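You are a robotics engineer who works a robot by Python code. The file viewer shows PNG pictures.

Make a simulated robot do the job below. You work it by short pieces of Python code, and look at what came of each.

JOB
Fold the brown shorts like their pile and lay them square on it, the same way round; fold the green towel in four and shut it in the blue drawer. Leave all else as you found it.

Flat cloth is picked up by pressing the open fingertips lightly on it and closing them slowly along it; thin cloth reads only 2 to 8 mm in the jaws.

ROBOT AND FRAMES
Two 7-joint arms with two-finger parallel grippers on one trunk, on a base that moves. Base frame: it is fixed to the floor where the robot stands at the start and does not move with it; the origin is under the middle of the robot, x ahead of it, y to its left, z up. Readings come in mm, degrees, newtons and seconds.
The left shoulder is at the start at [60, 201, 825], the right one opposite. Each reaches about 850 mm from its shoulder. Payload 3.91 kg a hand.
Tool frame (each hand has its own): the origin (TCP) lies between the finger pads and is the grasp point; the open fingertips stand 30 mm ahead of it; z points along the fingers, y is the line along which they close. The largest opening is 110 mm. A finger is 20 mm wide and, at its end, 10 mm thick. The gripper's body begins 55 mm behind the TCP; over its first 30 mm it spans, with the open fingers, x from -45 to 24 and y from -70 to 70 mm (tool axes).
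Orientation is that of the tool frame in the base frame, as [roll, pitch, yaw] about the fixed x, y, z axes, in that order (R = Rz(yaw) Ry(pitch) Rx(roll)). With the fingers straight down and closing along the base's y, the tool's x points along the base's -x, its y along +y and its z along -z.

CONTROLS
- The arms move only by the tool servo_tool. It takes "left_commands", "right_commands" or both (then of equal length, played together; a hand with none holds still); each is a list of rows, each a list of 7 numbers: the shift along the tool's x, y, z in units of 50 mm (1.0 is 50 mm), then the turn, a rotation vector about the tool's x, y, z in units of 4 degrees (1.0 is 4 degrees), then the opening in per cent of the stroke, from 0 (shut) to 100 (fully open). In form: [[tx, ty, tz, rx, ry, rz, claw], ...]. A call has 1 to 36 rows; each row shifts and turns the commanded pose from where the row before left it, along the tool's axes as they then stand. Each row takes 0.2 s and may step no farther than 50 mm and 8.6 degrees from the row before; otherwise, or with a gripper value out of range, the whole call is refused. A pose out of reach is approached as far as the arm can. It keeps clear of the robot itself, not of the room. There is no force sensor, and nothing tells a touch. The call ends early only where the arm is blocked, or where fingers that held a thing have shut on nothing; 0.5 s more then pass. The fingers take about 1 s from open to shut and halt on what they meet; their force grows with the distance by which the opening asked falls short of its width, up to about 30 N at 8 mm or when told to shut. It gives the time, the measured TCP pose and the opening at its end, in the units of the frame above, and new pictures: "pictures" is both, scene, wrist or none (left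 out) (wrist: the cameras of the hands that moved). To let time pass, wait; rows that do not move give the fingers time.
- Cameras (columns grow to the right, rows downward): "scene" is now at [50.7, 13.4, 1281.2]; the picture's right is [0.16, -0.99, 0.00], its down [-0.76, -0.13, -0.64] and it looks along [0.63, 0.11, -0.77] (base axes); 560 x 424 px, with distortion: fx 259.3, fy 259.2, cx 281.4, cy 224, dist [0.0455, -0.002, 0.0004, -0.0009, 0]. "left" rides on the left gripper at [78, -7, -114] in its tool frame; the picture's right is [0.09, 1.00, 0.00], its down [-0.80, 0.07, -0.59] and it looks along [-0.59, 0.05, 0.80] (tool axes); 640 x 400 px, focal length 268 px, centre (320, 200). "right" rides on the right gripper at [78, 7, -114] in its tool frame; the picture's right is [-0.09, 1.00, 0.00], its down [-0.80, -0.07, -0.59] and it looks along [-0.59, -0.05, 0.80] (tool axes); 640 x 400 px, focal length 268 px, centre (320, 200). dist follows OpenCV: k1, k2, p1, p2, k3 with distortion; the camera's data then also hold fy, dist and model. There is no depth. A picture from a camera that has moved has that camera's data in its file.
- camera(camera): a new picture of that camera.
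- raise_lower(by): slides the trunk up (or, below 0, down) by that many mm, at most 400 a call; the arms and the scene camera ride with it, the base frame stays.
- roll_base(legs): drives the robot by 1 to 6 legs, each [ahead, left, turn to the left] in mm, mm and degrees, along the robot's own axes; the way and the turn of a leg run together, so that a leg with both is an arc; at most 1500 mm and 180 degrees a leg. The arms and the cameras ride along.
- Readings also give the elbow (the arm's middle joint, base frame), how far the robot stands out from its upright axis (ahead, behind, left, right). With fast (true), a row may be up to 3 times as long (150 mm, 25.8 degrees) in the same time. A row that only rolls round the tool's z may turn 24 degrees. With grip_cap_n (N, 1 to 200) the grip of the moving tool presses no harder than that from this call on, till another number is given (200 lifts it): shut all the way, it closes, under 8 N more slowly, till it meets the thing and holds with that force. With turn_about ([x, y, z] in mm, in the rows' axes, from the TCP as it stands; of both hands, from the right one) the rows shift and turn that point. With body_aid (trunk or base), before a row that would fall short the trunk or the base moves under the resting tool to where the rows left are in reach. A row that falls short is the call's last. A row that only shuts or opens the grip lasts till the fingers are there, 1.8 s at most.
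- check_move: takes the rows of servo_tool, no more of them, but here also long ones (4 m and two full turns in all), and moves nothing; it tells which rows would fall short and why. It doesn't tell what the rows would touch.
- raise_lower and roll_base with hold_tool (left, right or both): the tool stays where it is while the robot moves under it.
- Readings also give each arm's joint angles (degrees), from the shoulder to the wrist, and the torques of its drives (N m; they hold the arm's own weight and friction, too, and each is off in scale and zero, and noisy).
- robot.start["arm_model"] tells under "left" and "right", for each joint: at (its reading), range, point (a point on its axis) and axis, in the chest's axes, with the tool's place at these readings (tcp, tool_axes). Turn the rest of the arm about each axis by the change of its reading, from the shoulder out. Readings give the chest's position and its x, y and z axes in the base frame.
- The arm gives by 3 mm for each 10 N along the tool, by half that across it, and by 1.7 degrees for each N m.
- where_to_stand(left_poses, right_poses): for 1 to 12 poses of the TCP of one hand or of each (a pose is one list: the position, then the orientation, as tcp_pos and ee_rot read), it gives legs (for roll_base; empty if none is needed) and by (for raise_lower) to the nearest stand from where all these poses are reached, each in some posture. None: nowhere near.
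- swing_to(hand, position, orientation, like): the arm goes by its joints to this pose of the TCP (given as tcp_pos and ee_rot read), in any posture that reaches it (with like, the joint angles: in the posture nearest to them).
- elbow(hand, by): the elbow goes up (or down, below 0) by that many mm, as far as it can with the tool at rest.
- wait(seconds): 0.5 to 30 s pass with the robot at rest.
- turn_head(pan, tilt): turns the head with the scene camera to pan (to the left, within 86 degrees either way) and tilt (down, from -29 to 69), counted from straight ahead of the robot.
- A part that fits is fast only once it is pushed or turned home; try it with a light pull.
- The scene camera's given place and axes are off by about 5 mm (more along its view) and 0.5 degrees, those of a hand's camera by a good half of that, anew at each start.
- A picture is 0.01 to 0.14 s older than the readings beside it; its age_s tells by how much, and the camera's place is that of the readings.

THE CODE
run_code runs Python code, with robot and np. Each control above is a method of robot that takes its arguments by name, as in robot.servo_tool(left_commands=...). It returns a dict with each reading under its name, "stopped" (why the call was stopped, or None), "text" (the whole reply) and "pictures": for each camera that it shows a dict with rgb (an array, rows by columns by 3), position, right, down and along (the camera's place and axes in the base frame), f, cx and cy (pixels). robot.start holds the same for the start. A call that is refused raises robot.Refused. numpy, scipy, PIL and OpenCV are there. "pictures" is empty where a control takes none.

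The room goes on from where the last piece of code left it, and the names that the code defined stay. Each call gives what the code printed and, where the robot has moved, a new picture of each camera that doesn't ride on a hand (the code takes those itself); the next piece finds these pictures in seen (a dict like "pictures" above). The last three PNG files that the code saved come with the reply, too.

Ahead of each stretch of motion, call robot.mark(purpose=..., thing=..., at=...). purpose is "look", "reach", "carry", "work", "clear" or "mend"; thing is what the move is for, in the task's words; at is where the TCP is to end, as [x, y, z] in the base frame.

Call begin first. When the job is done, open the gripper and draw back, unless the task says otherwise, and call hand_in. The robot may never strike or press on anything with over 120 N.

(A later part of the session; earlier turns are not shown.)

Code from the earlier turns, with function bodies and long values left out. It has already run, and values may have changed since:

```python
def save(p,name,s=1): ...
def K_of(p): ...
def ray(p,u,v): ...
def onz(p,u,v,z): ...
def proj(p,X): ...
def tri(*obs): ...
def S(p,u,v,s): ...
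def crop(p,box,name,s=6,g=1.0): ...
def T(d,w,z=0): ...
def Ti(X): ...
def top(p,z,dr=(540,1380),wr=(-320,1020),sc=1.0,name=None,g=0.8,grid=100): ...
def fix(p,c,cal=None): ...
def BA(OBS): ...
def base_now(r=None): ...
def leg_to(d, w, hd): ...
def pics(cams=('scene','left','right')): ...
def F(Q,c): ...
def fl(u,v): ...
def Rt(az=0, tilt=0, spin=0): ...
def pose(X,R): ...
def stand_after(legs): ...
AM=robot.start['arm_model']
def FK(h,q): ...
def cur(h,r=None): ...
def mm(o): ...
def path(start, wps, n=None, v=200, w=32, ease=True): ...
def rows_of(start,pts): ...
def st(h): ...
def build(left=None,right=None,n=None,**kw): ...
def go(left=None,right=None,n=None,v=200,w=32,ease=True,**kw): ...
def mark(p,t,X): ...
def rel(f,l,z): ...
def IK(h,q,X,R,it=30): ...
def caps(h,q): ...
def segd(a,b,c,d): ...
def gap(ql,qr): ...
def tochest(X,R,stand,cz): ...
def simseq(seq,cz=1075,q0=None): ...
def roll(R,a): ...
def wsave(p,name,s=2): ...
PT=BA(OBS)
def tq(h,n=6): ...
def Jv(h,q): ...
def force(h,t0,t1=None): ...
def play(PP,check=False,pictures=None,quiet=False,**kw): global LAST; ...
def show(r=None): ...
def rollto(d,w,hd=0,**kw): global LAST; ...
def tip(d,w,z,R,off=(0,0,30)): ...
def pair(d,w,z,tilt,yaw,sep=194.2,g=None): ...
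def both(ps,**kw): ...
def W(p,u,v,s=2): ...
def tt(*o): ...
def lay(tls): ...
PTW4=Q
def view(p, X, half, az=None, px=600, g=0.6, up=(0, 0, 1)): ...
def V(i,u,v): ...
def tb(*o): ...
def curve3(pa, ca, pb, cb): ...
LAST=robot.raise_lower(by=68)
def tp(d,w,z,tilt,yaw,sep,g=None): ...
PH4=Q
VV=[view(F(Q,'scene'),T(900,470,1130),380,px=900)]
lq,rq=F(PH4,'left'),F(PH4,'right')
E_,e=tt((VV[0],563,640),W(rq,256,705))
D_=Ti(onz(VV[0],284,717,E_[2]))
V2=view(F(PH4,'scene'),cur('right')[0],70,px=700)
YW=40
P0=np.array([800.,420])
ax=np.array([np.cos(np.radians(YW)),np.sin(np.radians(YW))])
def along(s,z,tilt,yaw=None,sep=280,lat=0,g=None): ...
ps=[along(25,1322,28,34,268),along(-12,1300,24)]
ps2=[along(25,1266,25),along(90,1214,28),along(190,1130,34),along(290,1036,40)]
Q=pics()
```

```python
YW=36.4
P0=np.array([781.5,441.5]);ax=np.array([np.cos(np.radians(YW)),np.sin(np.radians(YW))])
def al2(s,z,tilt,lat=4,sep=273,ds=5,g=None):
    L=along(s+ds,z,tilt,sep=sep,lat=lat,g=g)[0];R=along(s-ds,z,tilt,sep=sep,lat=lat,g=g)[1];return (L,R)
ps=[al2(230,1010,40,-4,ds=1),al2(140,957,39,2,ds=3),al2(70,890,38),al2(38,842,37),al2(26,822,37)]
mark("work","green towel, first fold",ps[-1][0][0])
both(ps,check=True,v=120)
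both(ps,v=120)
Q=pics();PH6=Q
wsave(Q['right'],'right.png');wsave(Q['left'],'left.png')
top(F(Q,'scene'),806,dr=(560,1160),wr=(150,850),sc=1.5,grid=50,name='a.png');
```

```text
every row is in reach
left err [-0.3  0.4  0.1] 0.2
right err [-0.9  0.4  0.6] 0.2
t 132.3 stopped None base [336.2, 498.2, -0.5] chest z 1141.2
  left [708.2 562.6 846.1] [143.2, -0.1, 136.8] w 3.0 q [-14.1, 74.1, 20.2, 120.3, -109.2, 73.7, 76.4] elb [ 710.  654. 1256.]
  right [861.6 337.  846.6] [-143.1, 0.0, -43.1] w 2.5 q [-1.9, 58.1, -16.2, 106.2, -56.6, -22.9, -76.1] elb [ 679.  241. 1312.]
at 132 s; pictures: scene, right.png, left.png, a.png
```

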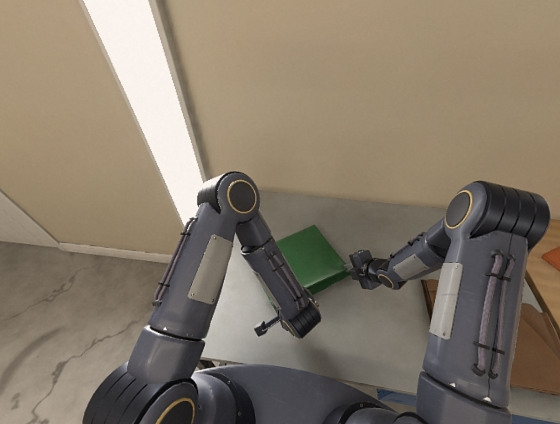

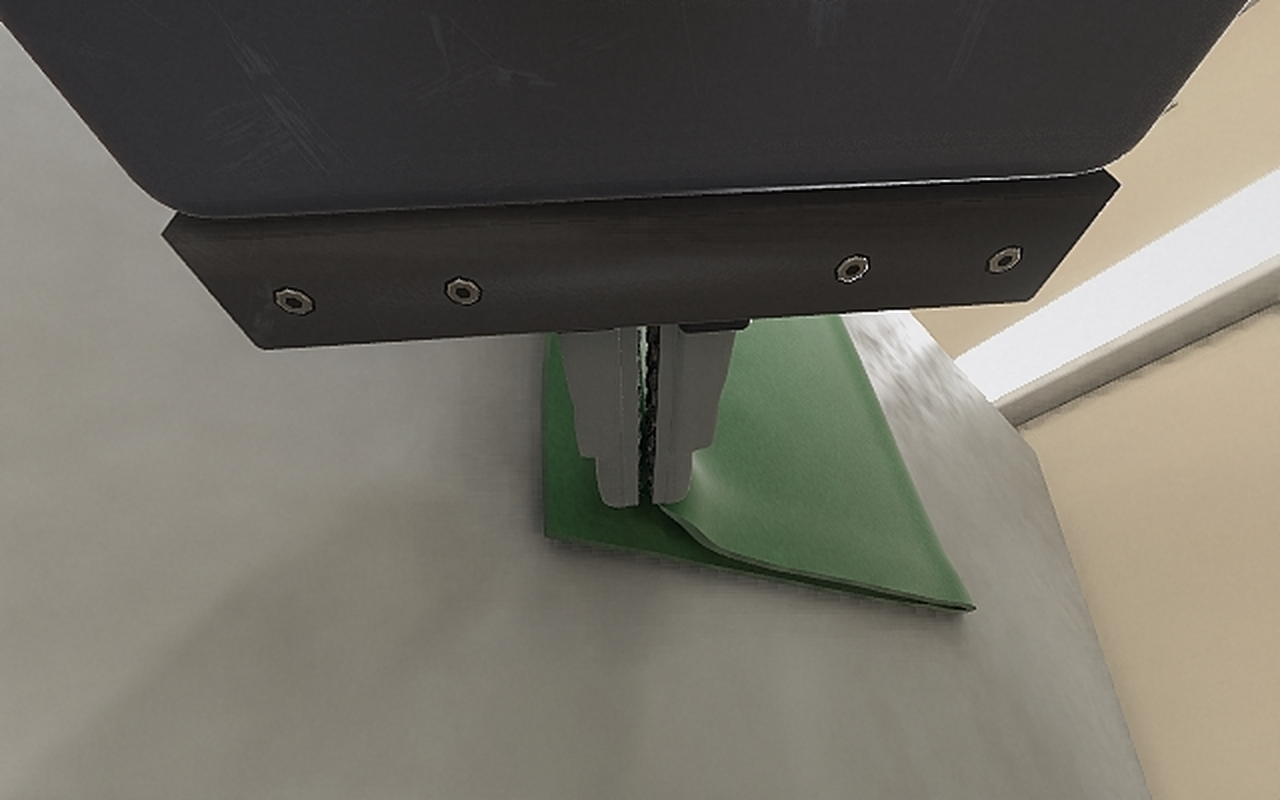

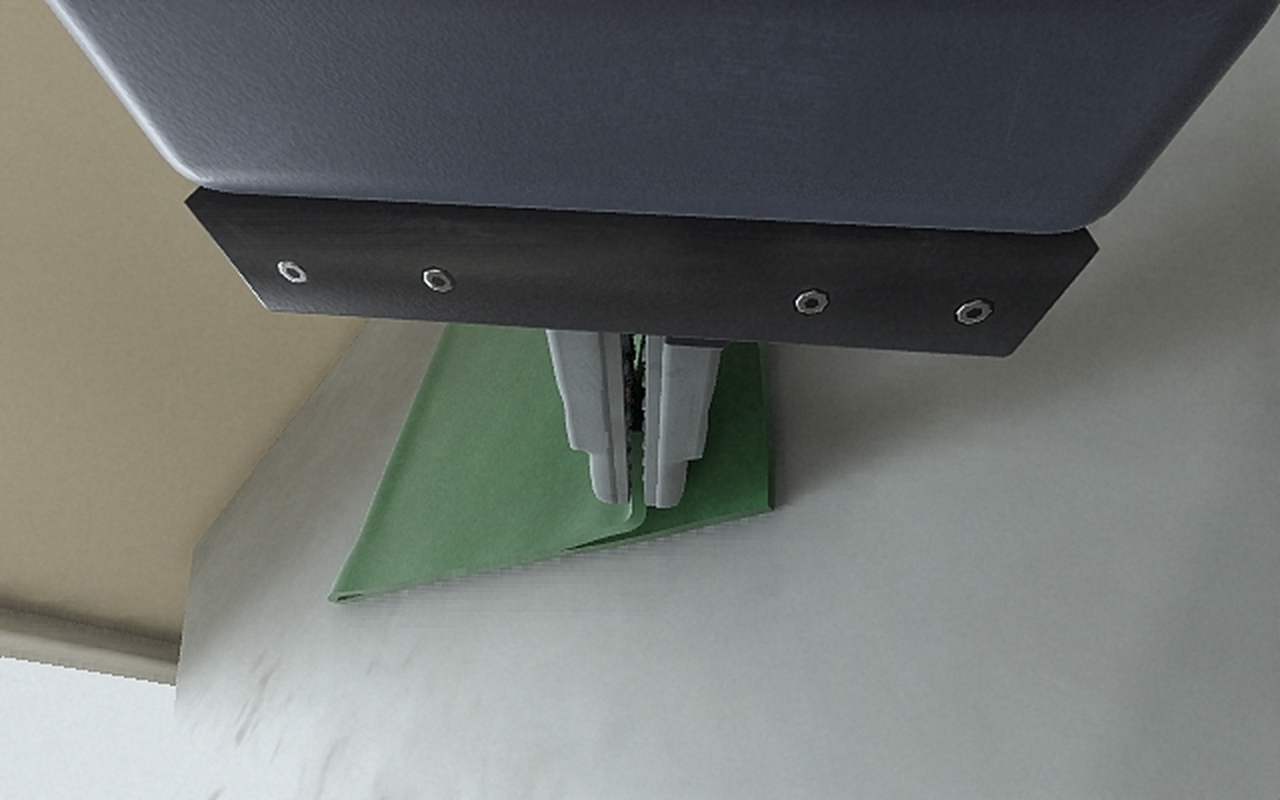

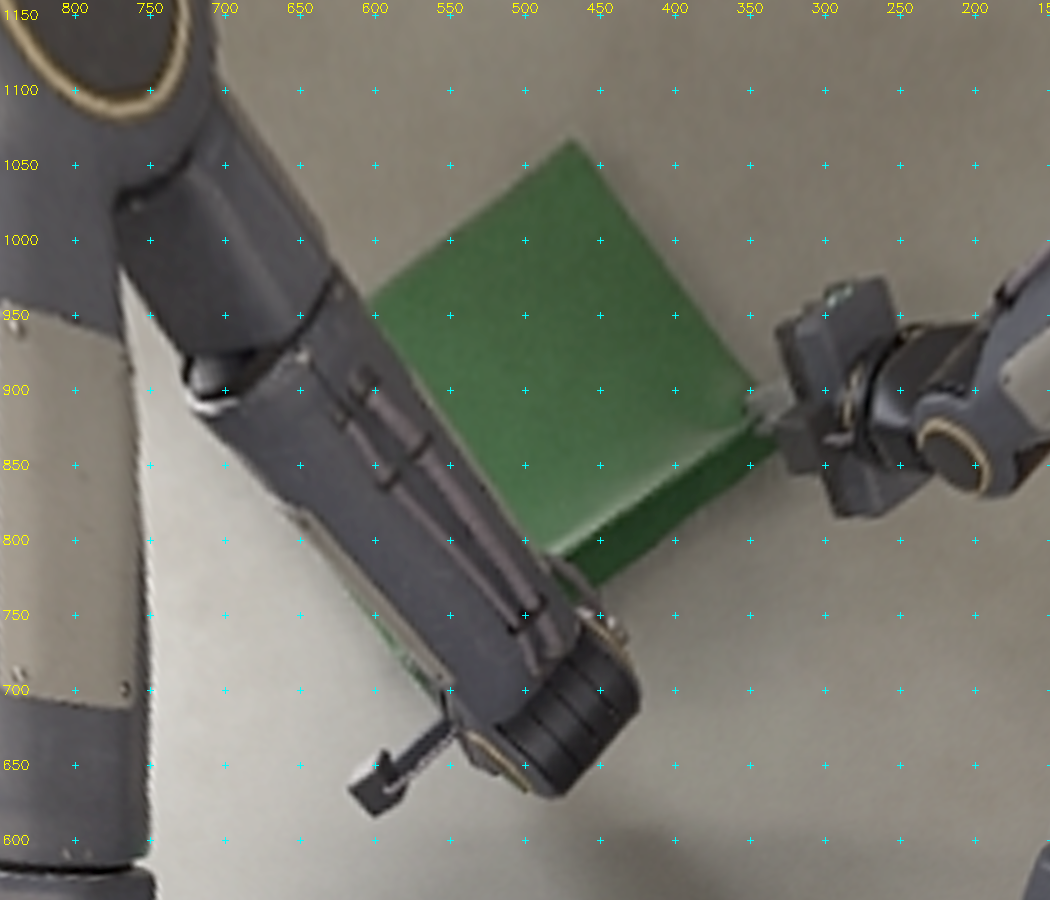

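```python
lq,rq=F(PH6,'left'),F(PH6,'right')
def sl(X):
    X=Ti(X);v=X[:2]-P0;return np.round([v@ax,v@[-ax[1],ax[0]],X[2]],1)
print('E',sl(onz(*W(rq,546,537),803)),'foldR',sl(onz(*W(rq,975,608),805)))
print('D',sl(onz(*W(lq,773,508),803)),'foldL',sl(onz(*W(lq,330,600),805)))
for h in ('left','right'): print(h,sl(cur(h)[0]+cur(h)[1].apply([0,0,30])))
def onlat(p,u,v,lat):
    o,r=ray(*W(p,u,v));n=T(-ax[1],ax[0]);c=T(*P0)+n*lat;return sl(o+r*((c-o)@n)/(r@n))
print([onlat(lq,u,v,147) for u,v in [(637,435),(637,500),(634,528),(600,538),(565,549)]])
print([onlat(rq,u,v,-148) for u,v in [(660,505),(690,528),(720,550),(800,570)]])
```

```text
E [-2.000e-01 -1.457e+02  8.030e+02] foldR [ 256.9 -141.2  805. ]
D [ -2.1 150.4 803. ] foldL [244.4 151.5 805. ]
left [ 30.9 141.1 822.1]
right [  20.5 -131.6  822.6]
[array([ 12.2, 147. , 847.8]), array([ 34.1, 147. , 818.9]), array([ 47.8, 147. , 802.5]), array([ 64.2, 147. , 800.7]), array([ 83.7, 147. , 798.1])]
[array([  12.9, -148. ,  837.6]), array([  29.7, -148. ,  830. ]), array([  49.7, -148. ,  821.2]), array([  90.4, -148. ,  819.3])]
at 132 s; pictures: none, as the robot has not moved
```

```python
pL=along(31,820,37,sep=273,lat=4)[0];pR=along(0,820,37,sep=273,lat=4)[1]
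both([(pL,pR)],n=4,quiet=True)
mark("clear","green towel",along(-40,900,25,sep=290)[0][0])
both([(along(29,823,37,sep=273,lat=4,g=mm(26))[0],along(-2,823,37,sep=273,lat=4,g=mm(26))[1])],n=3,ease=False,quiet=True)
ps=[(along(-5,832,34,sep=276,lat=4)[0],along(-32,832,36,sep=276,lat=4)[1]),(along(0,900,18,sep=300,lat=4)[0],along(-35,900,18,sep=300,lat=4)[1])]
both(ps,v=100)
Q=pics();PH7=Q
wsave(Q['right'],'right.png');wsave(Q['left'],'left.png')
top(F(Q,'scene'),806,dr=(560,1160),wr=(150,850),sc=1.5,grid=50,name='a.png');
```

```text
left err [-0.1  0.5  0.3] 0.2
right err [-0.3  1.2  0.6] 0.1
t 137.5 stopped None base [336.2, 498.2, -0.5] chest z 1140.8
  left [682.5 560.5 928.8] [162.2, 0.1, 136.7] w 26.0 q [-2.7, 53.8, 35.6, 126.7, -87.7, 61.9, 54.4] elb [ 668.  753. 1333.]
  right [832.2 298.9 929.1] [-162.1, -0.1, -43.3] w 25.5 q [-26.1, 48.9, -42.2, 106.9, -125.6, -27.0, 1.8] elb [ 622.  323. 1388.]
at 138 s; pictures: scene, right.png, left.png, a.png
```

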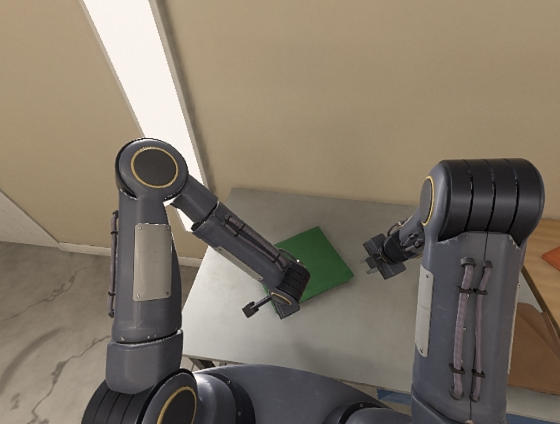

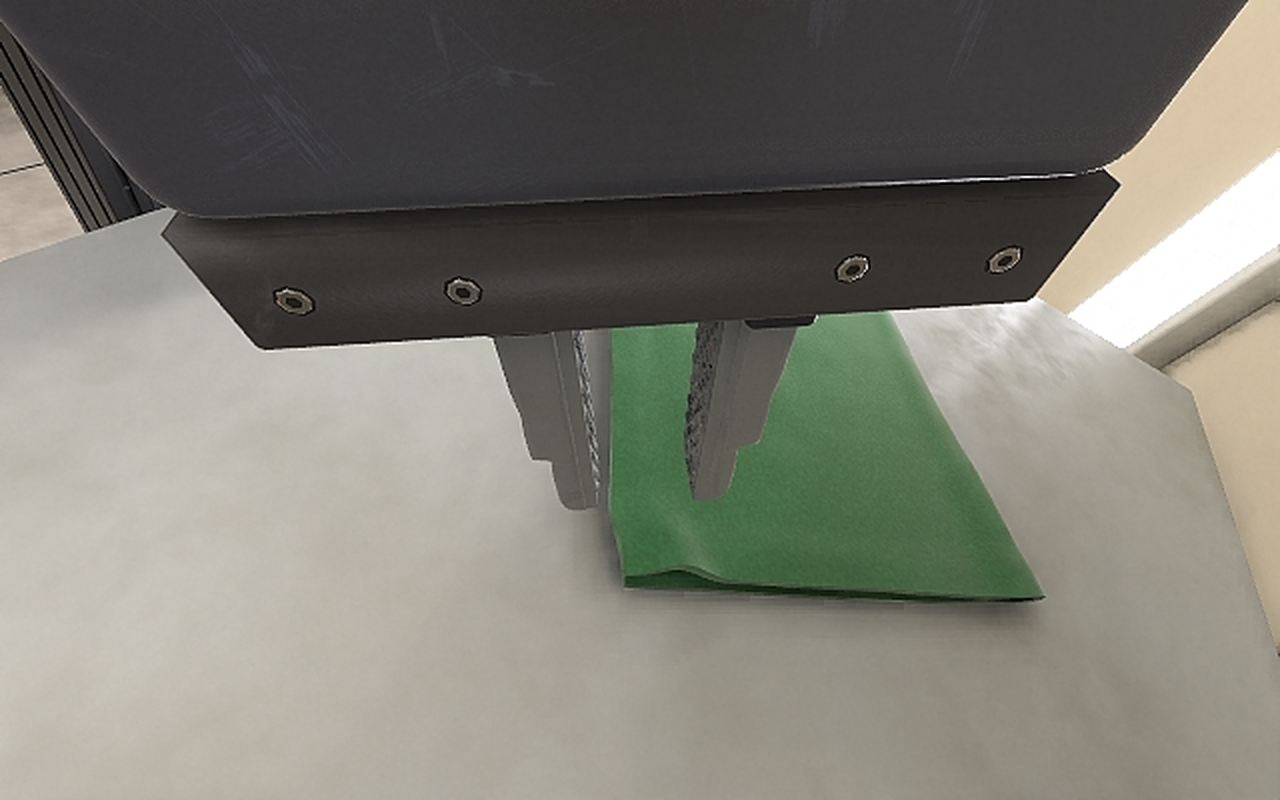

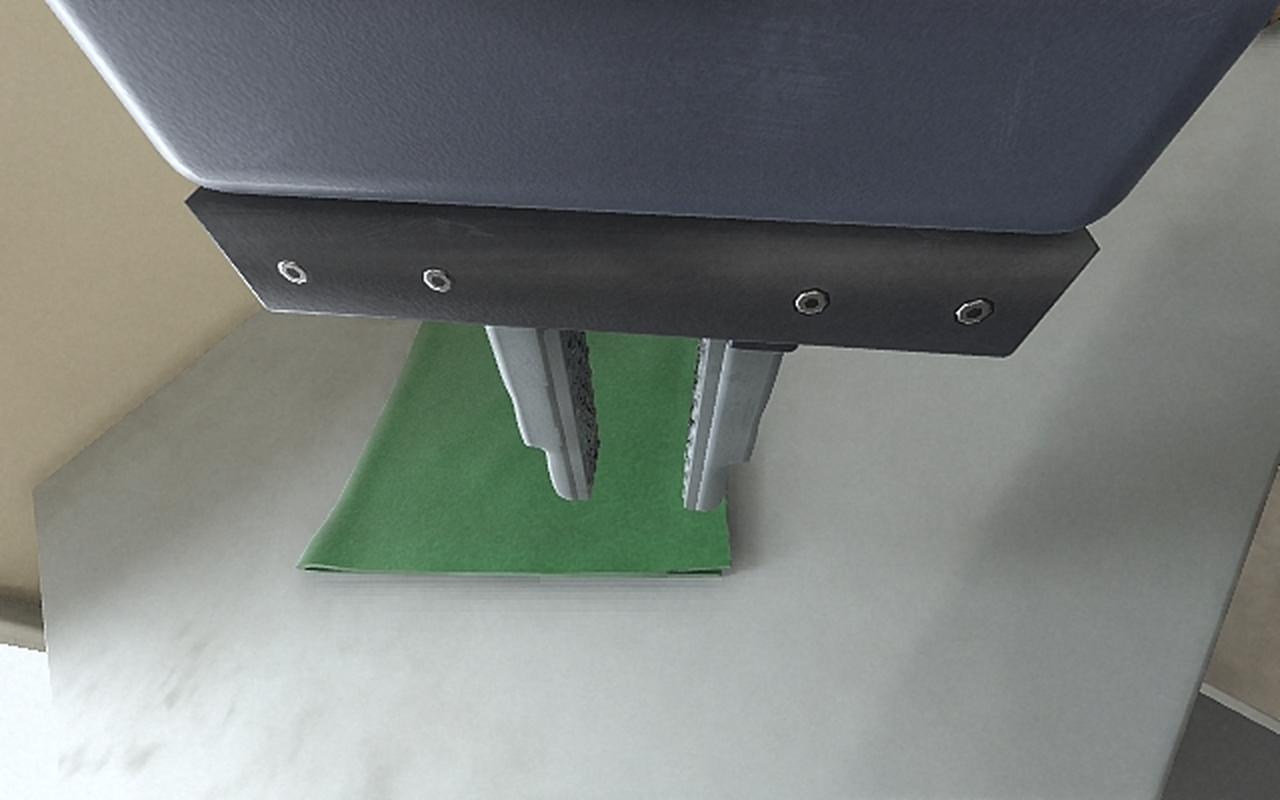

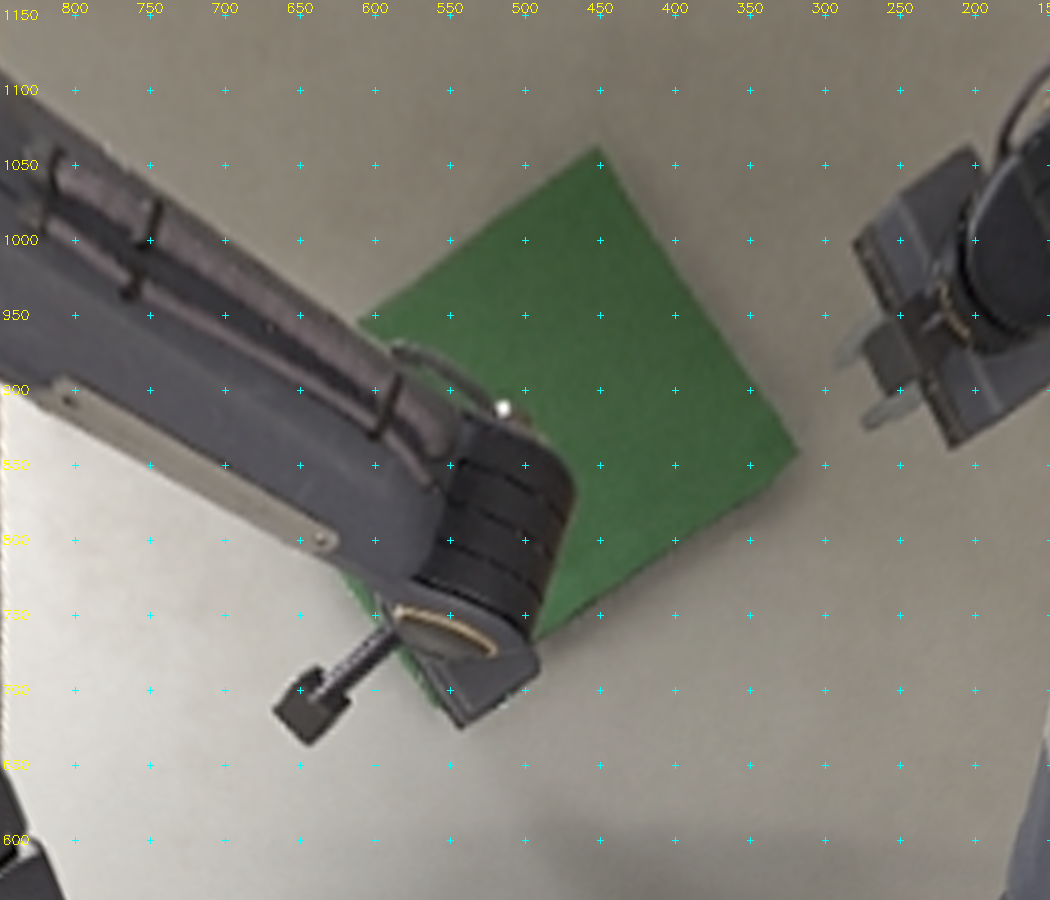

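```python
lq,rq=F(PH7,'left'),F(PH7,'right')
CORN=[Ti(onz(*W(rq,624,582),805)),Ti(onz(*W(rq,1044,598),805)),Ti(onz(*W(lq,298,569),805)),Ti(onz(*W(lq,728,571),805))]
print(np.round(CORN))
def shellgap(h,q):
    g=1e9
    th=np.linspace(0,2*np.pi,72);pts=np.array([[186*np.sign(np.cos(t))*abs(np.cos(t))**.85,300*np.sign(np.sin(t))*abs(np.sin(t))**.85,z] for t in th for z in (-250,-200,-165)])
    for a,b,r in caps(h,q):
        u=np.linspace(0,1,14)[:,None];A=a+(b-a)*u
        g=min(g,np.linalg.norm(A[:,None]-pts[None],axis=2).min()-r)
    return g
rng=np.random.default_rng(0)
def postures(h,P_,stand,cz,n=40):
    lim=np.array(AM[h]['range']);res=[]
    for k in range(n):
        q=np.array([rng.uniform(-60,110),rng.uniform(10,110),rng.uniform(-60,90),rng.uniform(50,120),rng.uniform(-120,120),rng.uniform(-80,80),rng.uniform(-120,120)]);qs=[];ok=True
        for X,R in P_:
            q,e=IK(h,q,*tochest(X,R,stand,cz),it=50)
            if e>1.5: ok=False;break
            qs.append(q)
        if ok:
            m=min(np.min(np.minimum(q-lim[:,0],lim[:,1]-q)) for q in qs);res.append((round(m),round(min(shellgap(h,q) for q in qs)),round(min(abs(q[5]) for q in qs)),np.round(qs[0]).tolist(),np.round(qs[-1]).tolist()))
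    return sorted(res,key=lambda r:-min(r[0],r[1]/2))
for tl in (45,60):
  for sp_ in (90,-90):
    RD=Rt(0,tl,sp_)
    P_=[(tip(d,10,681,RD,(0,0,12)),RD) for d in (512,450,390,330,270,212)]
    print(tl,sp_)
    for r in postures('right',P_,(336,498,-0.5),1141,n=16)[:3]: print('  ',r)
```

```text
[[ 857.  320.  805.]
 [1064.  465.  805.]
 [ 890.  701.  805.]
 [ 686.  557.  805.]]
45 90
   (21, 70, 70, [72.0, 75.0, -28.0, 99.0, 110.0, 70.0, 83.0], [108.0, 87.0, -44.0, 69.0, 89.0, 92.0, 86.0])
   (20, 73, 68, [74.0, 74.0, -25.0, 99.0, -72.0, -68.0, -98.0], [109.0, 86.0, -41.0, 69.0, -93.0, -90.0, -94.0])
   (13, 85, 56, [86.0, 71.0, -11.0, 99.0, -80.0, -56.0, -102.0], [116.0, 81.0, -28.0, 69.0, -105.0, -82.0, -92.0])
45 -90
   (22, 68, 72, [71.0, 76.0, -30.0, 99.0, -69.0, -72.0, 83.0], [107.0, 88.0, -45.0, 69.0, -89.0, -93.0, 86.0])
   (20, 64, 74, [69.0, 77.0, -32.0, 99.0, -68.0, -74.0, 84.0], [106.0, 89.0, -48.0, 69.0, -87.0, -95.0, 86.0])
   (14, 84, 57, [85.0, 71.0, -12.0, 99.0, -79.0, -57.0, 79.0], [115.0, 82.0, -29.0, 69.0, -104.0, -82.0, 87.0])
60 90
   (10, 56, 76, [87.0, 79.0, -16.0, 90.0, 97.0, 76.0, 81.0], [119.0, 92.0, -31.0, 52.0, 78.0, 100.0, 93.0])
   (10, 48, 84, [80.0, 82.0, -26.0, 90.0, 105.0, 84.0, 83.0], [116.0, 95.0, -41.0, 52.0, 88.0, 105.0, 92.0])
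   (5, 63, 66, [96.0, 78.0, -5.0, 90.0, 89.0, 66.0, 81.0], [124.0, 90.0, -21.0, 52.0, 68.0, 95.0, 94.0])
60 -90
   (9, 57, 73, [89.0, 79.0, -13.0, 90.0, -85.0, -73.0, 81.0], [120.0, 92.0, -29.0, 52.0, -104.0, -99.0, 93.0])
   (3, 65, 62, [100.0, 78.0, 0.0, 90.0, -96.0, -62.0, 81.0], [126.0, 89.0, -16.0, 52.0, -116.0, -93.0, 95.0])
   (0, 26, 102, [65.0, 93.0, -46.0, 90.0, -57.0, -102.0, 90.0], [110.0, 102.0, -60.0, 52.0, -72.0, -115.0, 94.0])
at 138 s; pictures: none, as the robot has not moved
```

```python
RD=Rt(0,45,90)
def hb(d,back=0,w=10,z=681): return tip(d,w,z,RD,(0,0,12+back))
Rw=[(T(700,220,965),Rt(20,26,112),None),(T(520,70,945),Rt(5,36,95),None),(T(455,12,820),Rt(0,43,90),mm(36)),(hb(512,62),RD,mm(36))]
Lw=[(T(800,600,985),Rt(30,10,-95),None),(T(925,580,1000),Rt(0,0,-144.9),mm(70))]
qq=simseq([('x',(336,498,-.5),Lw[min(i,1)][:2],Rw[i][:2]) for i in range(4)],cz=1141);print(shellgap('right',qq['right']))
go(left=Lw,right=Rw,check=True,v=190,w=30)
```

```text
x gap 172 err [0, 0] [ 14.  49.  44. 106. -71.  64. -27.] [  7.  19. -18. 136. -95.  -6. -44.] elb [306. 335. 188.] [ 165. -325.  297.]
x gap 283 err [0, 0] [  10.   67.   51.   66.  -65.   82. -101.] [ 49.  19. -43. 137. -98. -49. -80.] elb [363. 299. 109.] [ 130. -390.  272.]
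x gap 283 err [0, 0] [  10.   67.   51.   66.  -65.   82. -101.] [ 75.  53. -35. 117. -86. -71. -96.] elb [363. 299. 109.] [ 130. -516.  103.]
x gap 283 err [0, 0] [  10.   67.   51.   66.  -65.   82. -101.] [ 79.  68. -29. 105. -79. -71. -99.] elb [363. 299. 109.] [ 120. -534.   14.]
108.65920865799461
every row is in reach
at 138 s; pictures: scene
```

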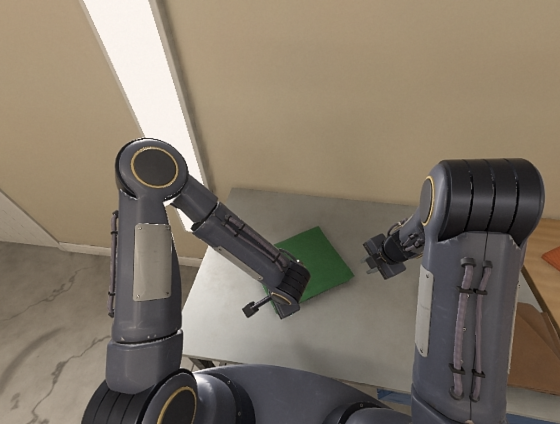

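```python
mark("reach","blue drawer, handle",hb(512)) 
go(left=Lw,right=Rw,v=190,w=30)
Q=pics();PD1=Q
wsave(Q['right'],'right.png');wsave(Q['left'],'left.png')
top(F(Q,'left'),806,dr=(640,1100),wr=(280,740),sc=2,grid=50,name='a.png');
```

```text
left err [-0.4  0.9  0.3] 0.2
right err [-0.7  1.4 -0.4] 0.3
t 142.3 stopped None base [336.2, 498.2, -0.5] chest z 1141.8
  left [ 924.6  580.9 1000.3] [-179.9, 0.2, 45.4] w 71.1 q [10.7, 66.3, 51.2, 66.5, -65.4, 81.9, -101.0] elb [ 701.  797. 1250.]
  right [458.9  11.4 732.9] [-135.1, 0.2, -79.9] w 36.6 q [77.0, 69.2, -31.2, 105.3, -77.4, -74.0, -98.9] elb [ 461.  -35. 1149.]
at 142 s; pictures: scene, right.png, left.png, a.png
```

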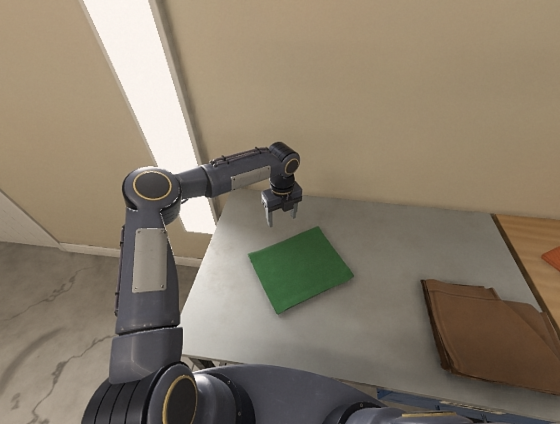

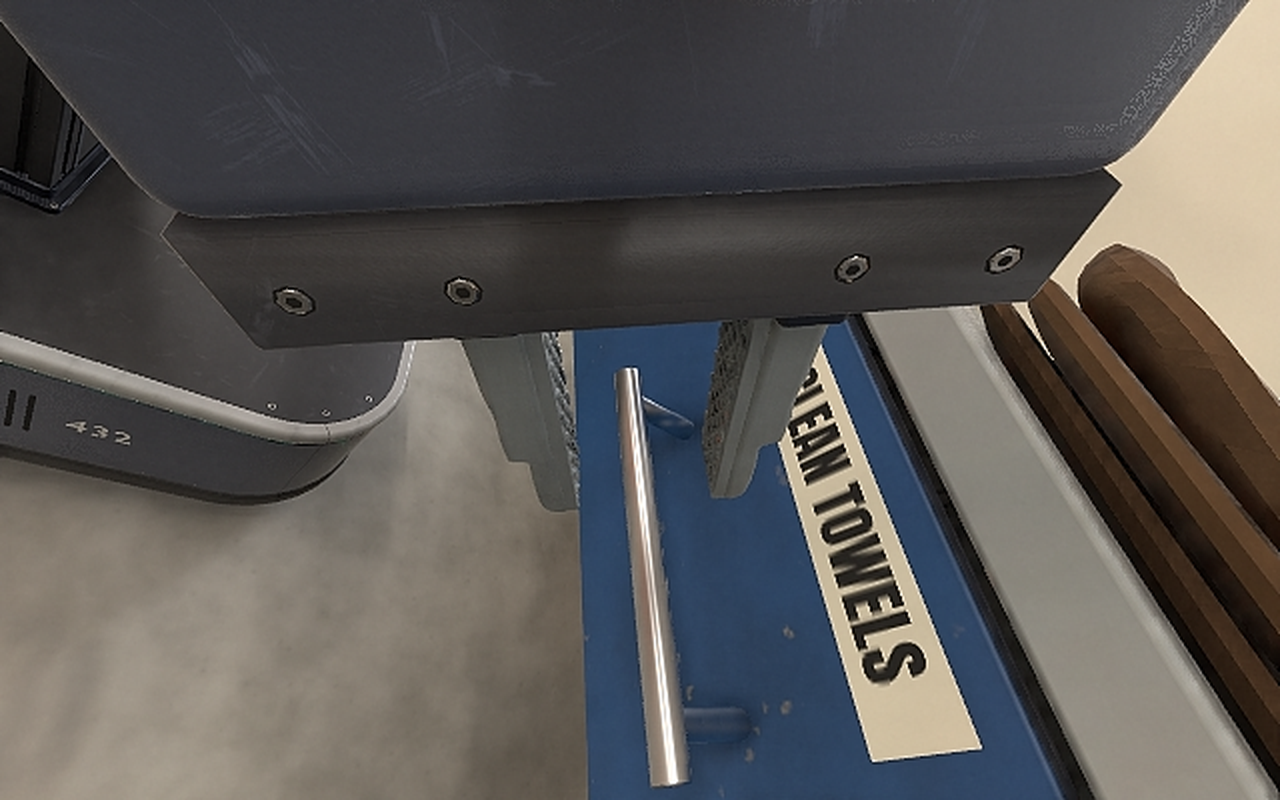

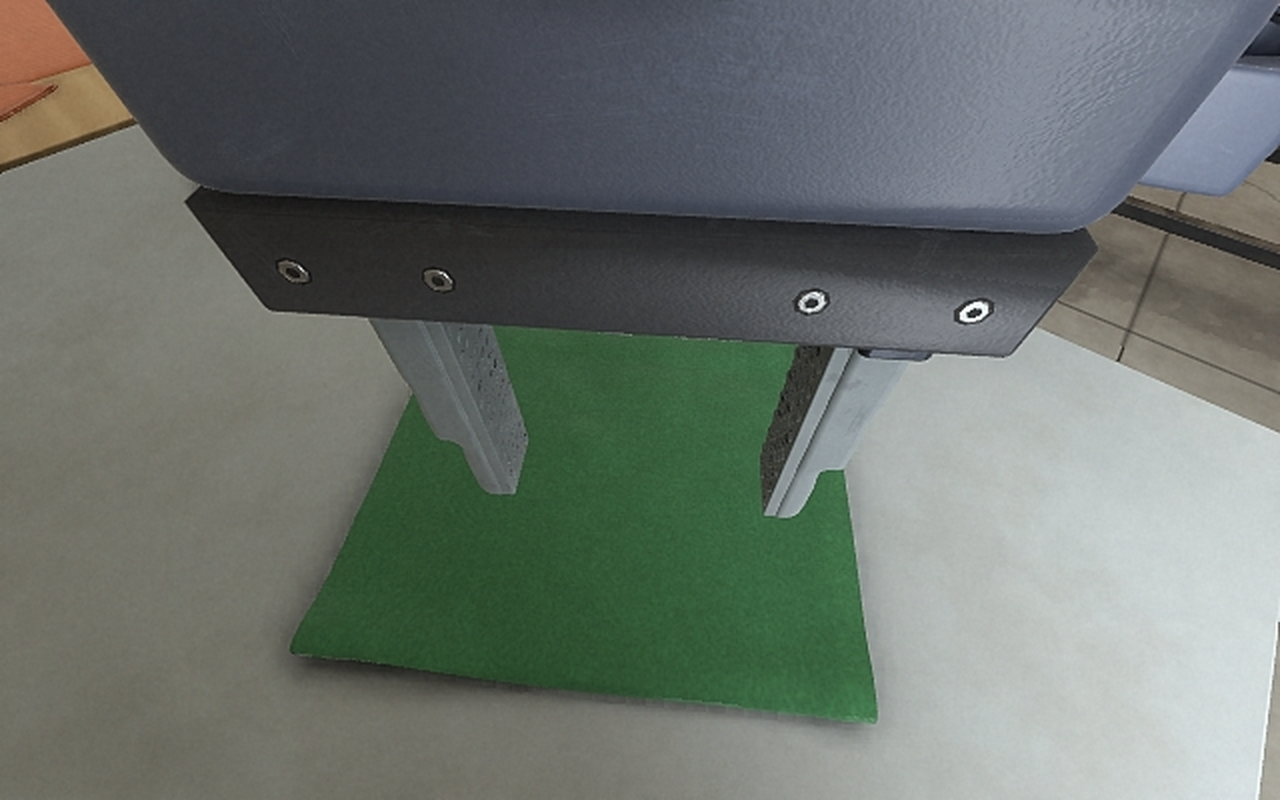

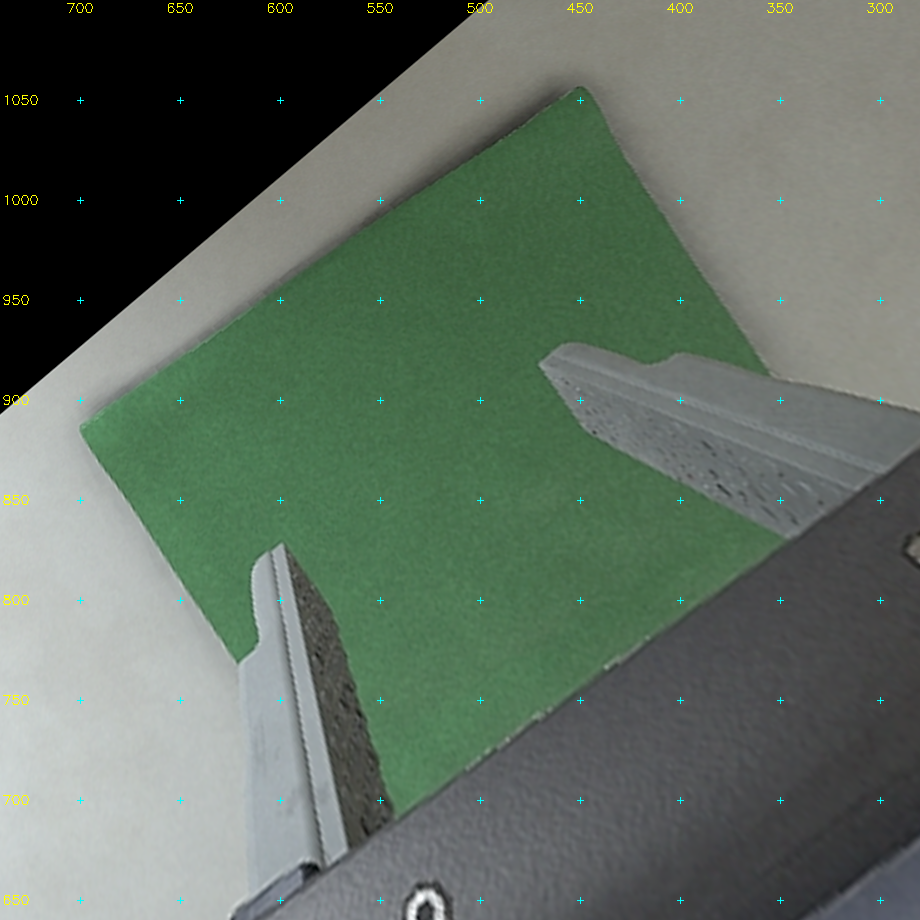

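```python
rq=F(PD1,'right')
print(np.array([1279,799])-(proj(rq,[PT['h+'],PT['h-']])*2+.5))
def onw(p,u,v,w):
    o,r=ray(*W(p,u,v));o=Ti(o);r=Ti(r);return np.round(o+r*(w-o[1])/r[1],1)
print(onw(rq,627,373,85.5), tt(W(rq,670,783),W(F(PTW4,'right'),298,442)),tt(W(rq,627,373),W(F(PTW4,'left'),1077,710)))
go(right=[(hb(512.5),RD,mm(34))],v=70,quiet=True)
go(right=[(None,None,0)],n=1)
Q=pics(['right']);wsave(Q['right'],'right.png')
```

```text
[[627.18885908 380.41949818]
 [675.11732053 804.4395774 ]]
[509.9  85.5 683.1] (array([515. , -60.7, 679. ]), [0.3, 0.3]) (array([511.2,  86.2, 682.4]), [0.6, 0.6])
right err [-0.4  1.6 -0.1] 0.3
t 144.9 stopped None base [336.3, 498.2, -0.5] chest z 1141.8
  left [ 925.4  581.2 1000.6] [-179.9, 0.2, 45.4] w 71.1 q [10.6, 66.3, 51.2, 66.2, -65.4, 82.0, -101.1] elb [ 701.  797. 1250.]
  right [503.6  11.6 689.4] [-135.0, -0.3, -79.7] w 11.7 q [73.7, 74.9, -26.4, 99.9, -70.8, -69.2, -98.7] elb [ 482.  -30. 1118.]
at 145 s; pictures: scene, right.png
```

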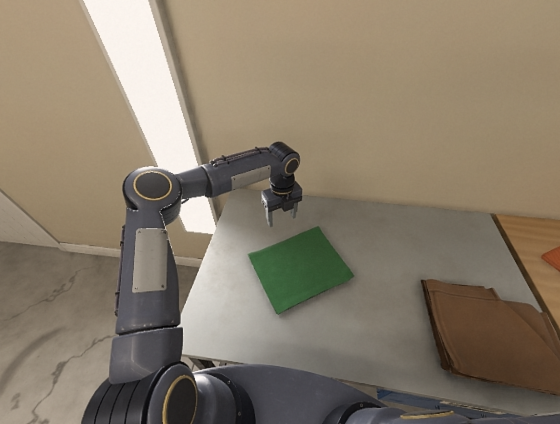

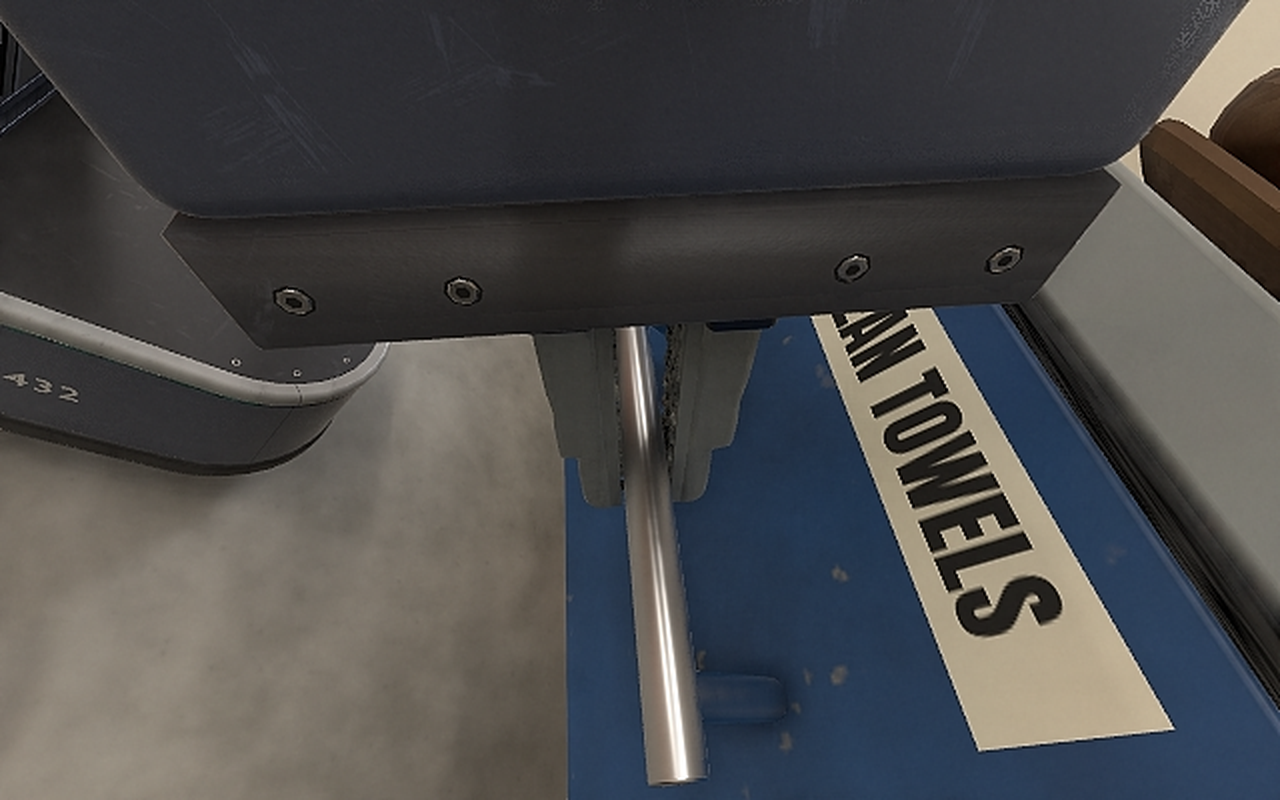

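```python
mark("work","blue drawer, open",hb(252))
t0=np.array(LAST['right_joint torques'])
go(right=[(hb(452),RD,None)],v=60)
print('F',force('right',t0))
e=Ti(cur('right')[0]-hb(452))
if abs(e[0])<6 and LAST['right_gripper_width']>8:
    go(right=[(hb(292,w=9),RD,None)],v=120)
    print('F',force('right',t0))
Q=pics(['right']);wsave(Q['right'],'right.png')
```

```text
right err [ 1.9  1.1 -0.1] 0.5
t 146.7 stopped None base [336.2, 498.2, -0.5] chest z 1141.8
  left [ 925.4  580.9 1000.6] [-179.9, 0.2, 45.4] w 71.1 q [10.6, 66.3, 51.2, 66.2, -65.4, 82.0, -101.1] elb [ 701.  797. 1250.]
  right [445.4  11.1 689.4] [-134.6, -0.3, -79.6] w 11.7 q [80.3, 76.6, -29.9, 97.5, -76.2, -74.4, -99.7] elb [ 446.  -36. 1104.]
F [ 5.5 -2.4 -1.2]
right err [ 1.6  0.7 -0.1] 0.4
t 148.6 stopped None base [336.2, 498.1, -0.5] chest z 1141.4
  left [ 925.5  580.9 1000.6] [-179.9, 0.2, 45.4] w 71.1 q [10.6, 66.4, 51.2, 66.1, -65.4, 82.1, -101.2] elb [ 701.  796. 1249.]
  right [285.1   9.7 689.4] [-134.7, -0.3, -79.6] w 11.7 q [98.4, 82.9, -39.2, 82.2, -87.6, -86.6, -97.9] elb [ 341.  -30. 1067.]
F [ 8.4 -4.8 -0.9]
at 149 s; pictures: scene, right.png
```

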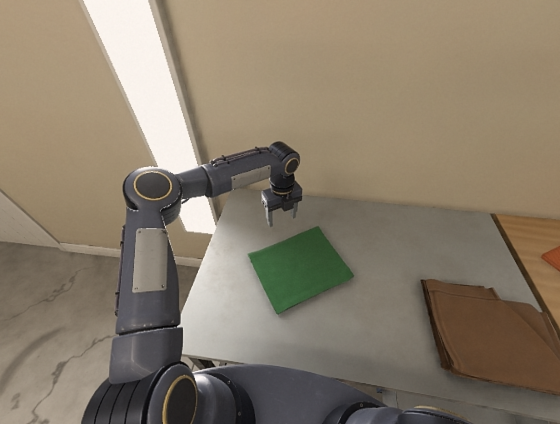

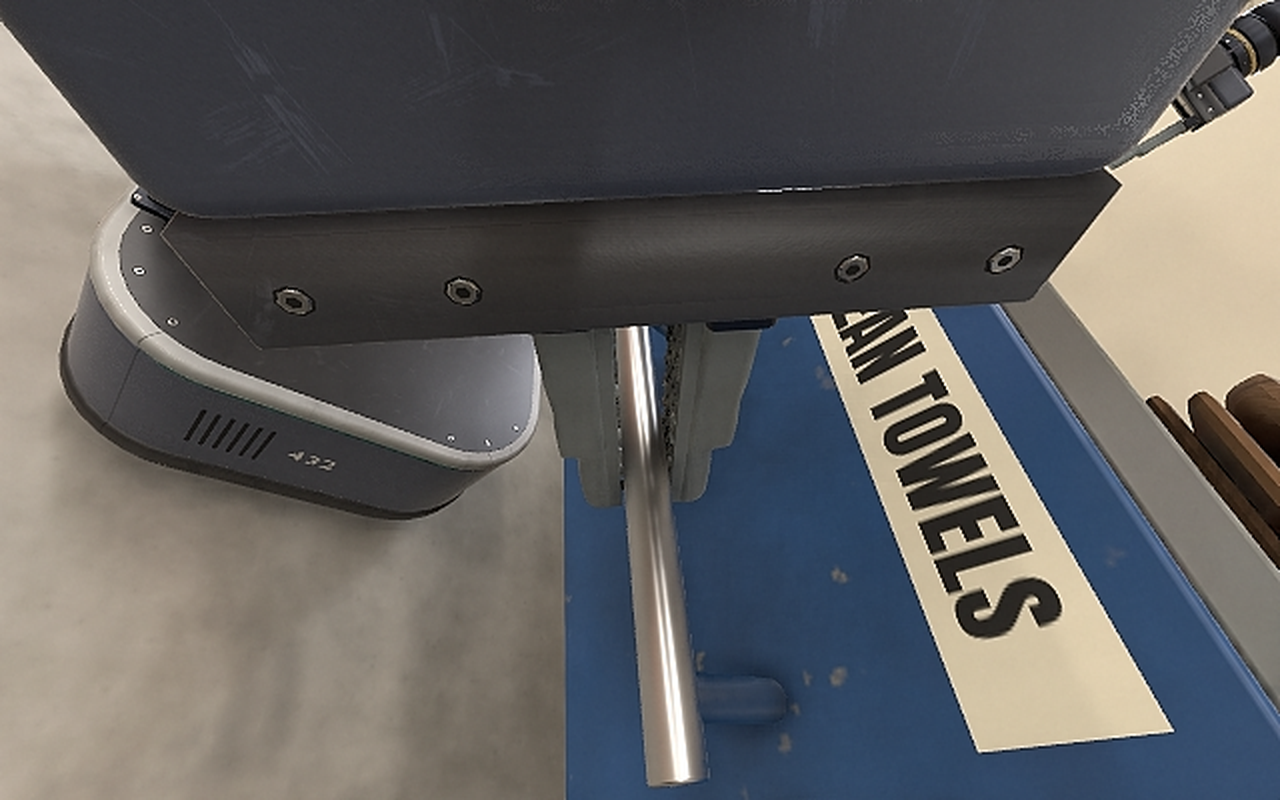

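```python
mark("look","blue drawer, inside",hb(292))
LAST=robot.turn_head(pan=-45,tilt=62)
Q=pics(['scene']);PD2=Q;save(Q['scene'],'a.png',2.5)
```

```text
at 150 s; pictures: scene, a.png
```

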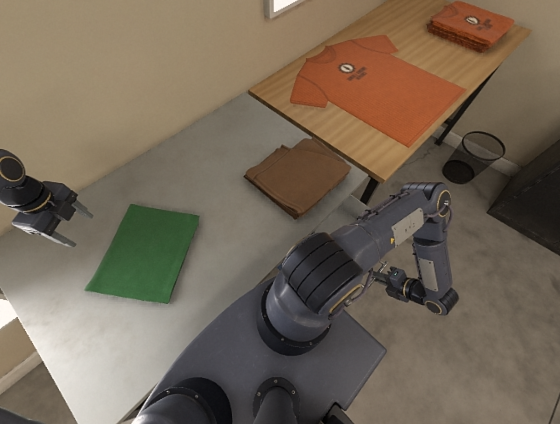

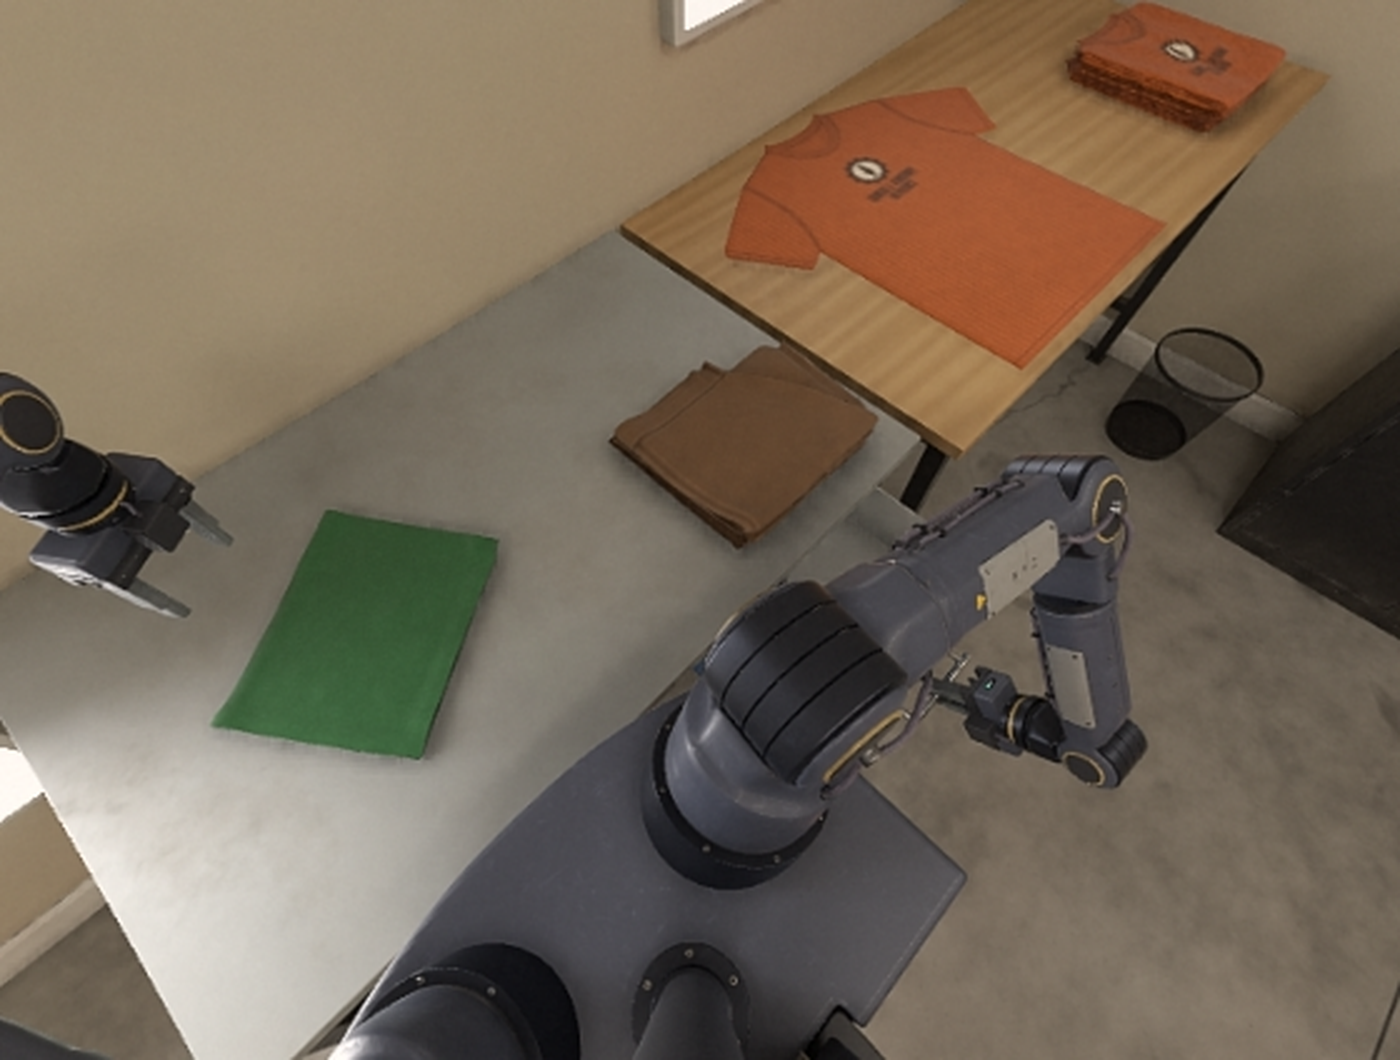

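```python
mark("work","blue drawer, open",hb(202))
DH=292
for dd in (268,246,224,202):
    go(right=[(hb(dd,w=8.7),RD,None)],n=2,ease=False,quiet=True)
    e=Ti(cur('right')[0]-hb(dd,w=8.7));print(dd,np.round(e,1),force('right',t0),LAST['right_gripper_width'])
    DH=dd+e[0]
    if e[0]>4.5: break
show()
Q=pics(['right']);wsave(Q['right'],'right.png')
```

```text
268 [ 1.1  0.8 -0.1] [ 8.6 -2.5 -1.9] 11.7
246 [ 1.   0.6 -0.1] [ 9.3 -2.8 -1. ] 11.7
224 [ 1.1  0.4 -0.1] [ 9.4 -3.9 -2. ] 11.7
202 [ 0.6  0.1 -0.1] [10.3 -3.5 -2.6] 11.7
t 153.4 stopped None base [336.3, 498.2, -0.5] chest z 1141.4
  left [ 925.6  581.  1000.6] [-179.9, 0.2, 45.4] w 71.1 q [10.5, 66.4, 51.2, 65.9, -65.4, 82.1, -101.3] elb [ 702.  795. 1249.]
  right [194.1   8.8 689.4] [-134.7, -0.3, -79.6] w 11.7 q [110.1, 87.4, -42.5, 66.6, -92.1, -92.3, -93.4] elb [ 274.   -6. 1047.]
at 153 s; pictures: scene, right.png
```

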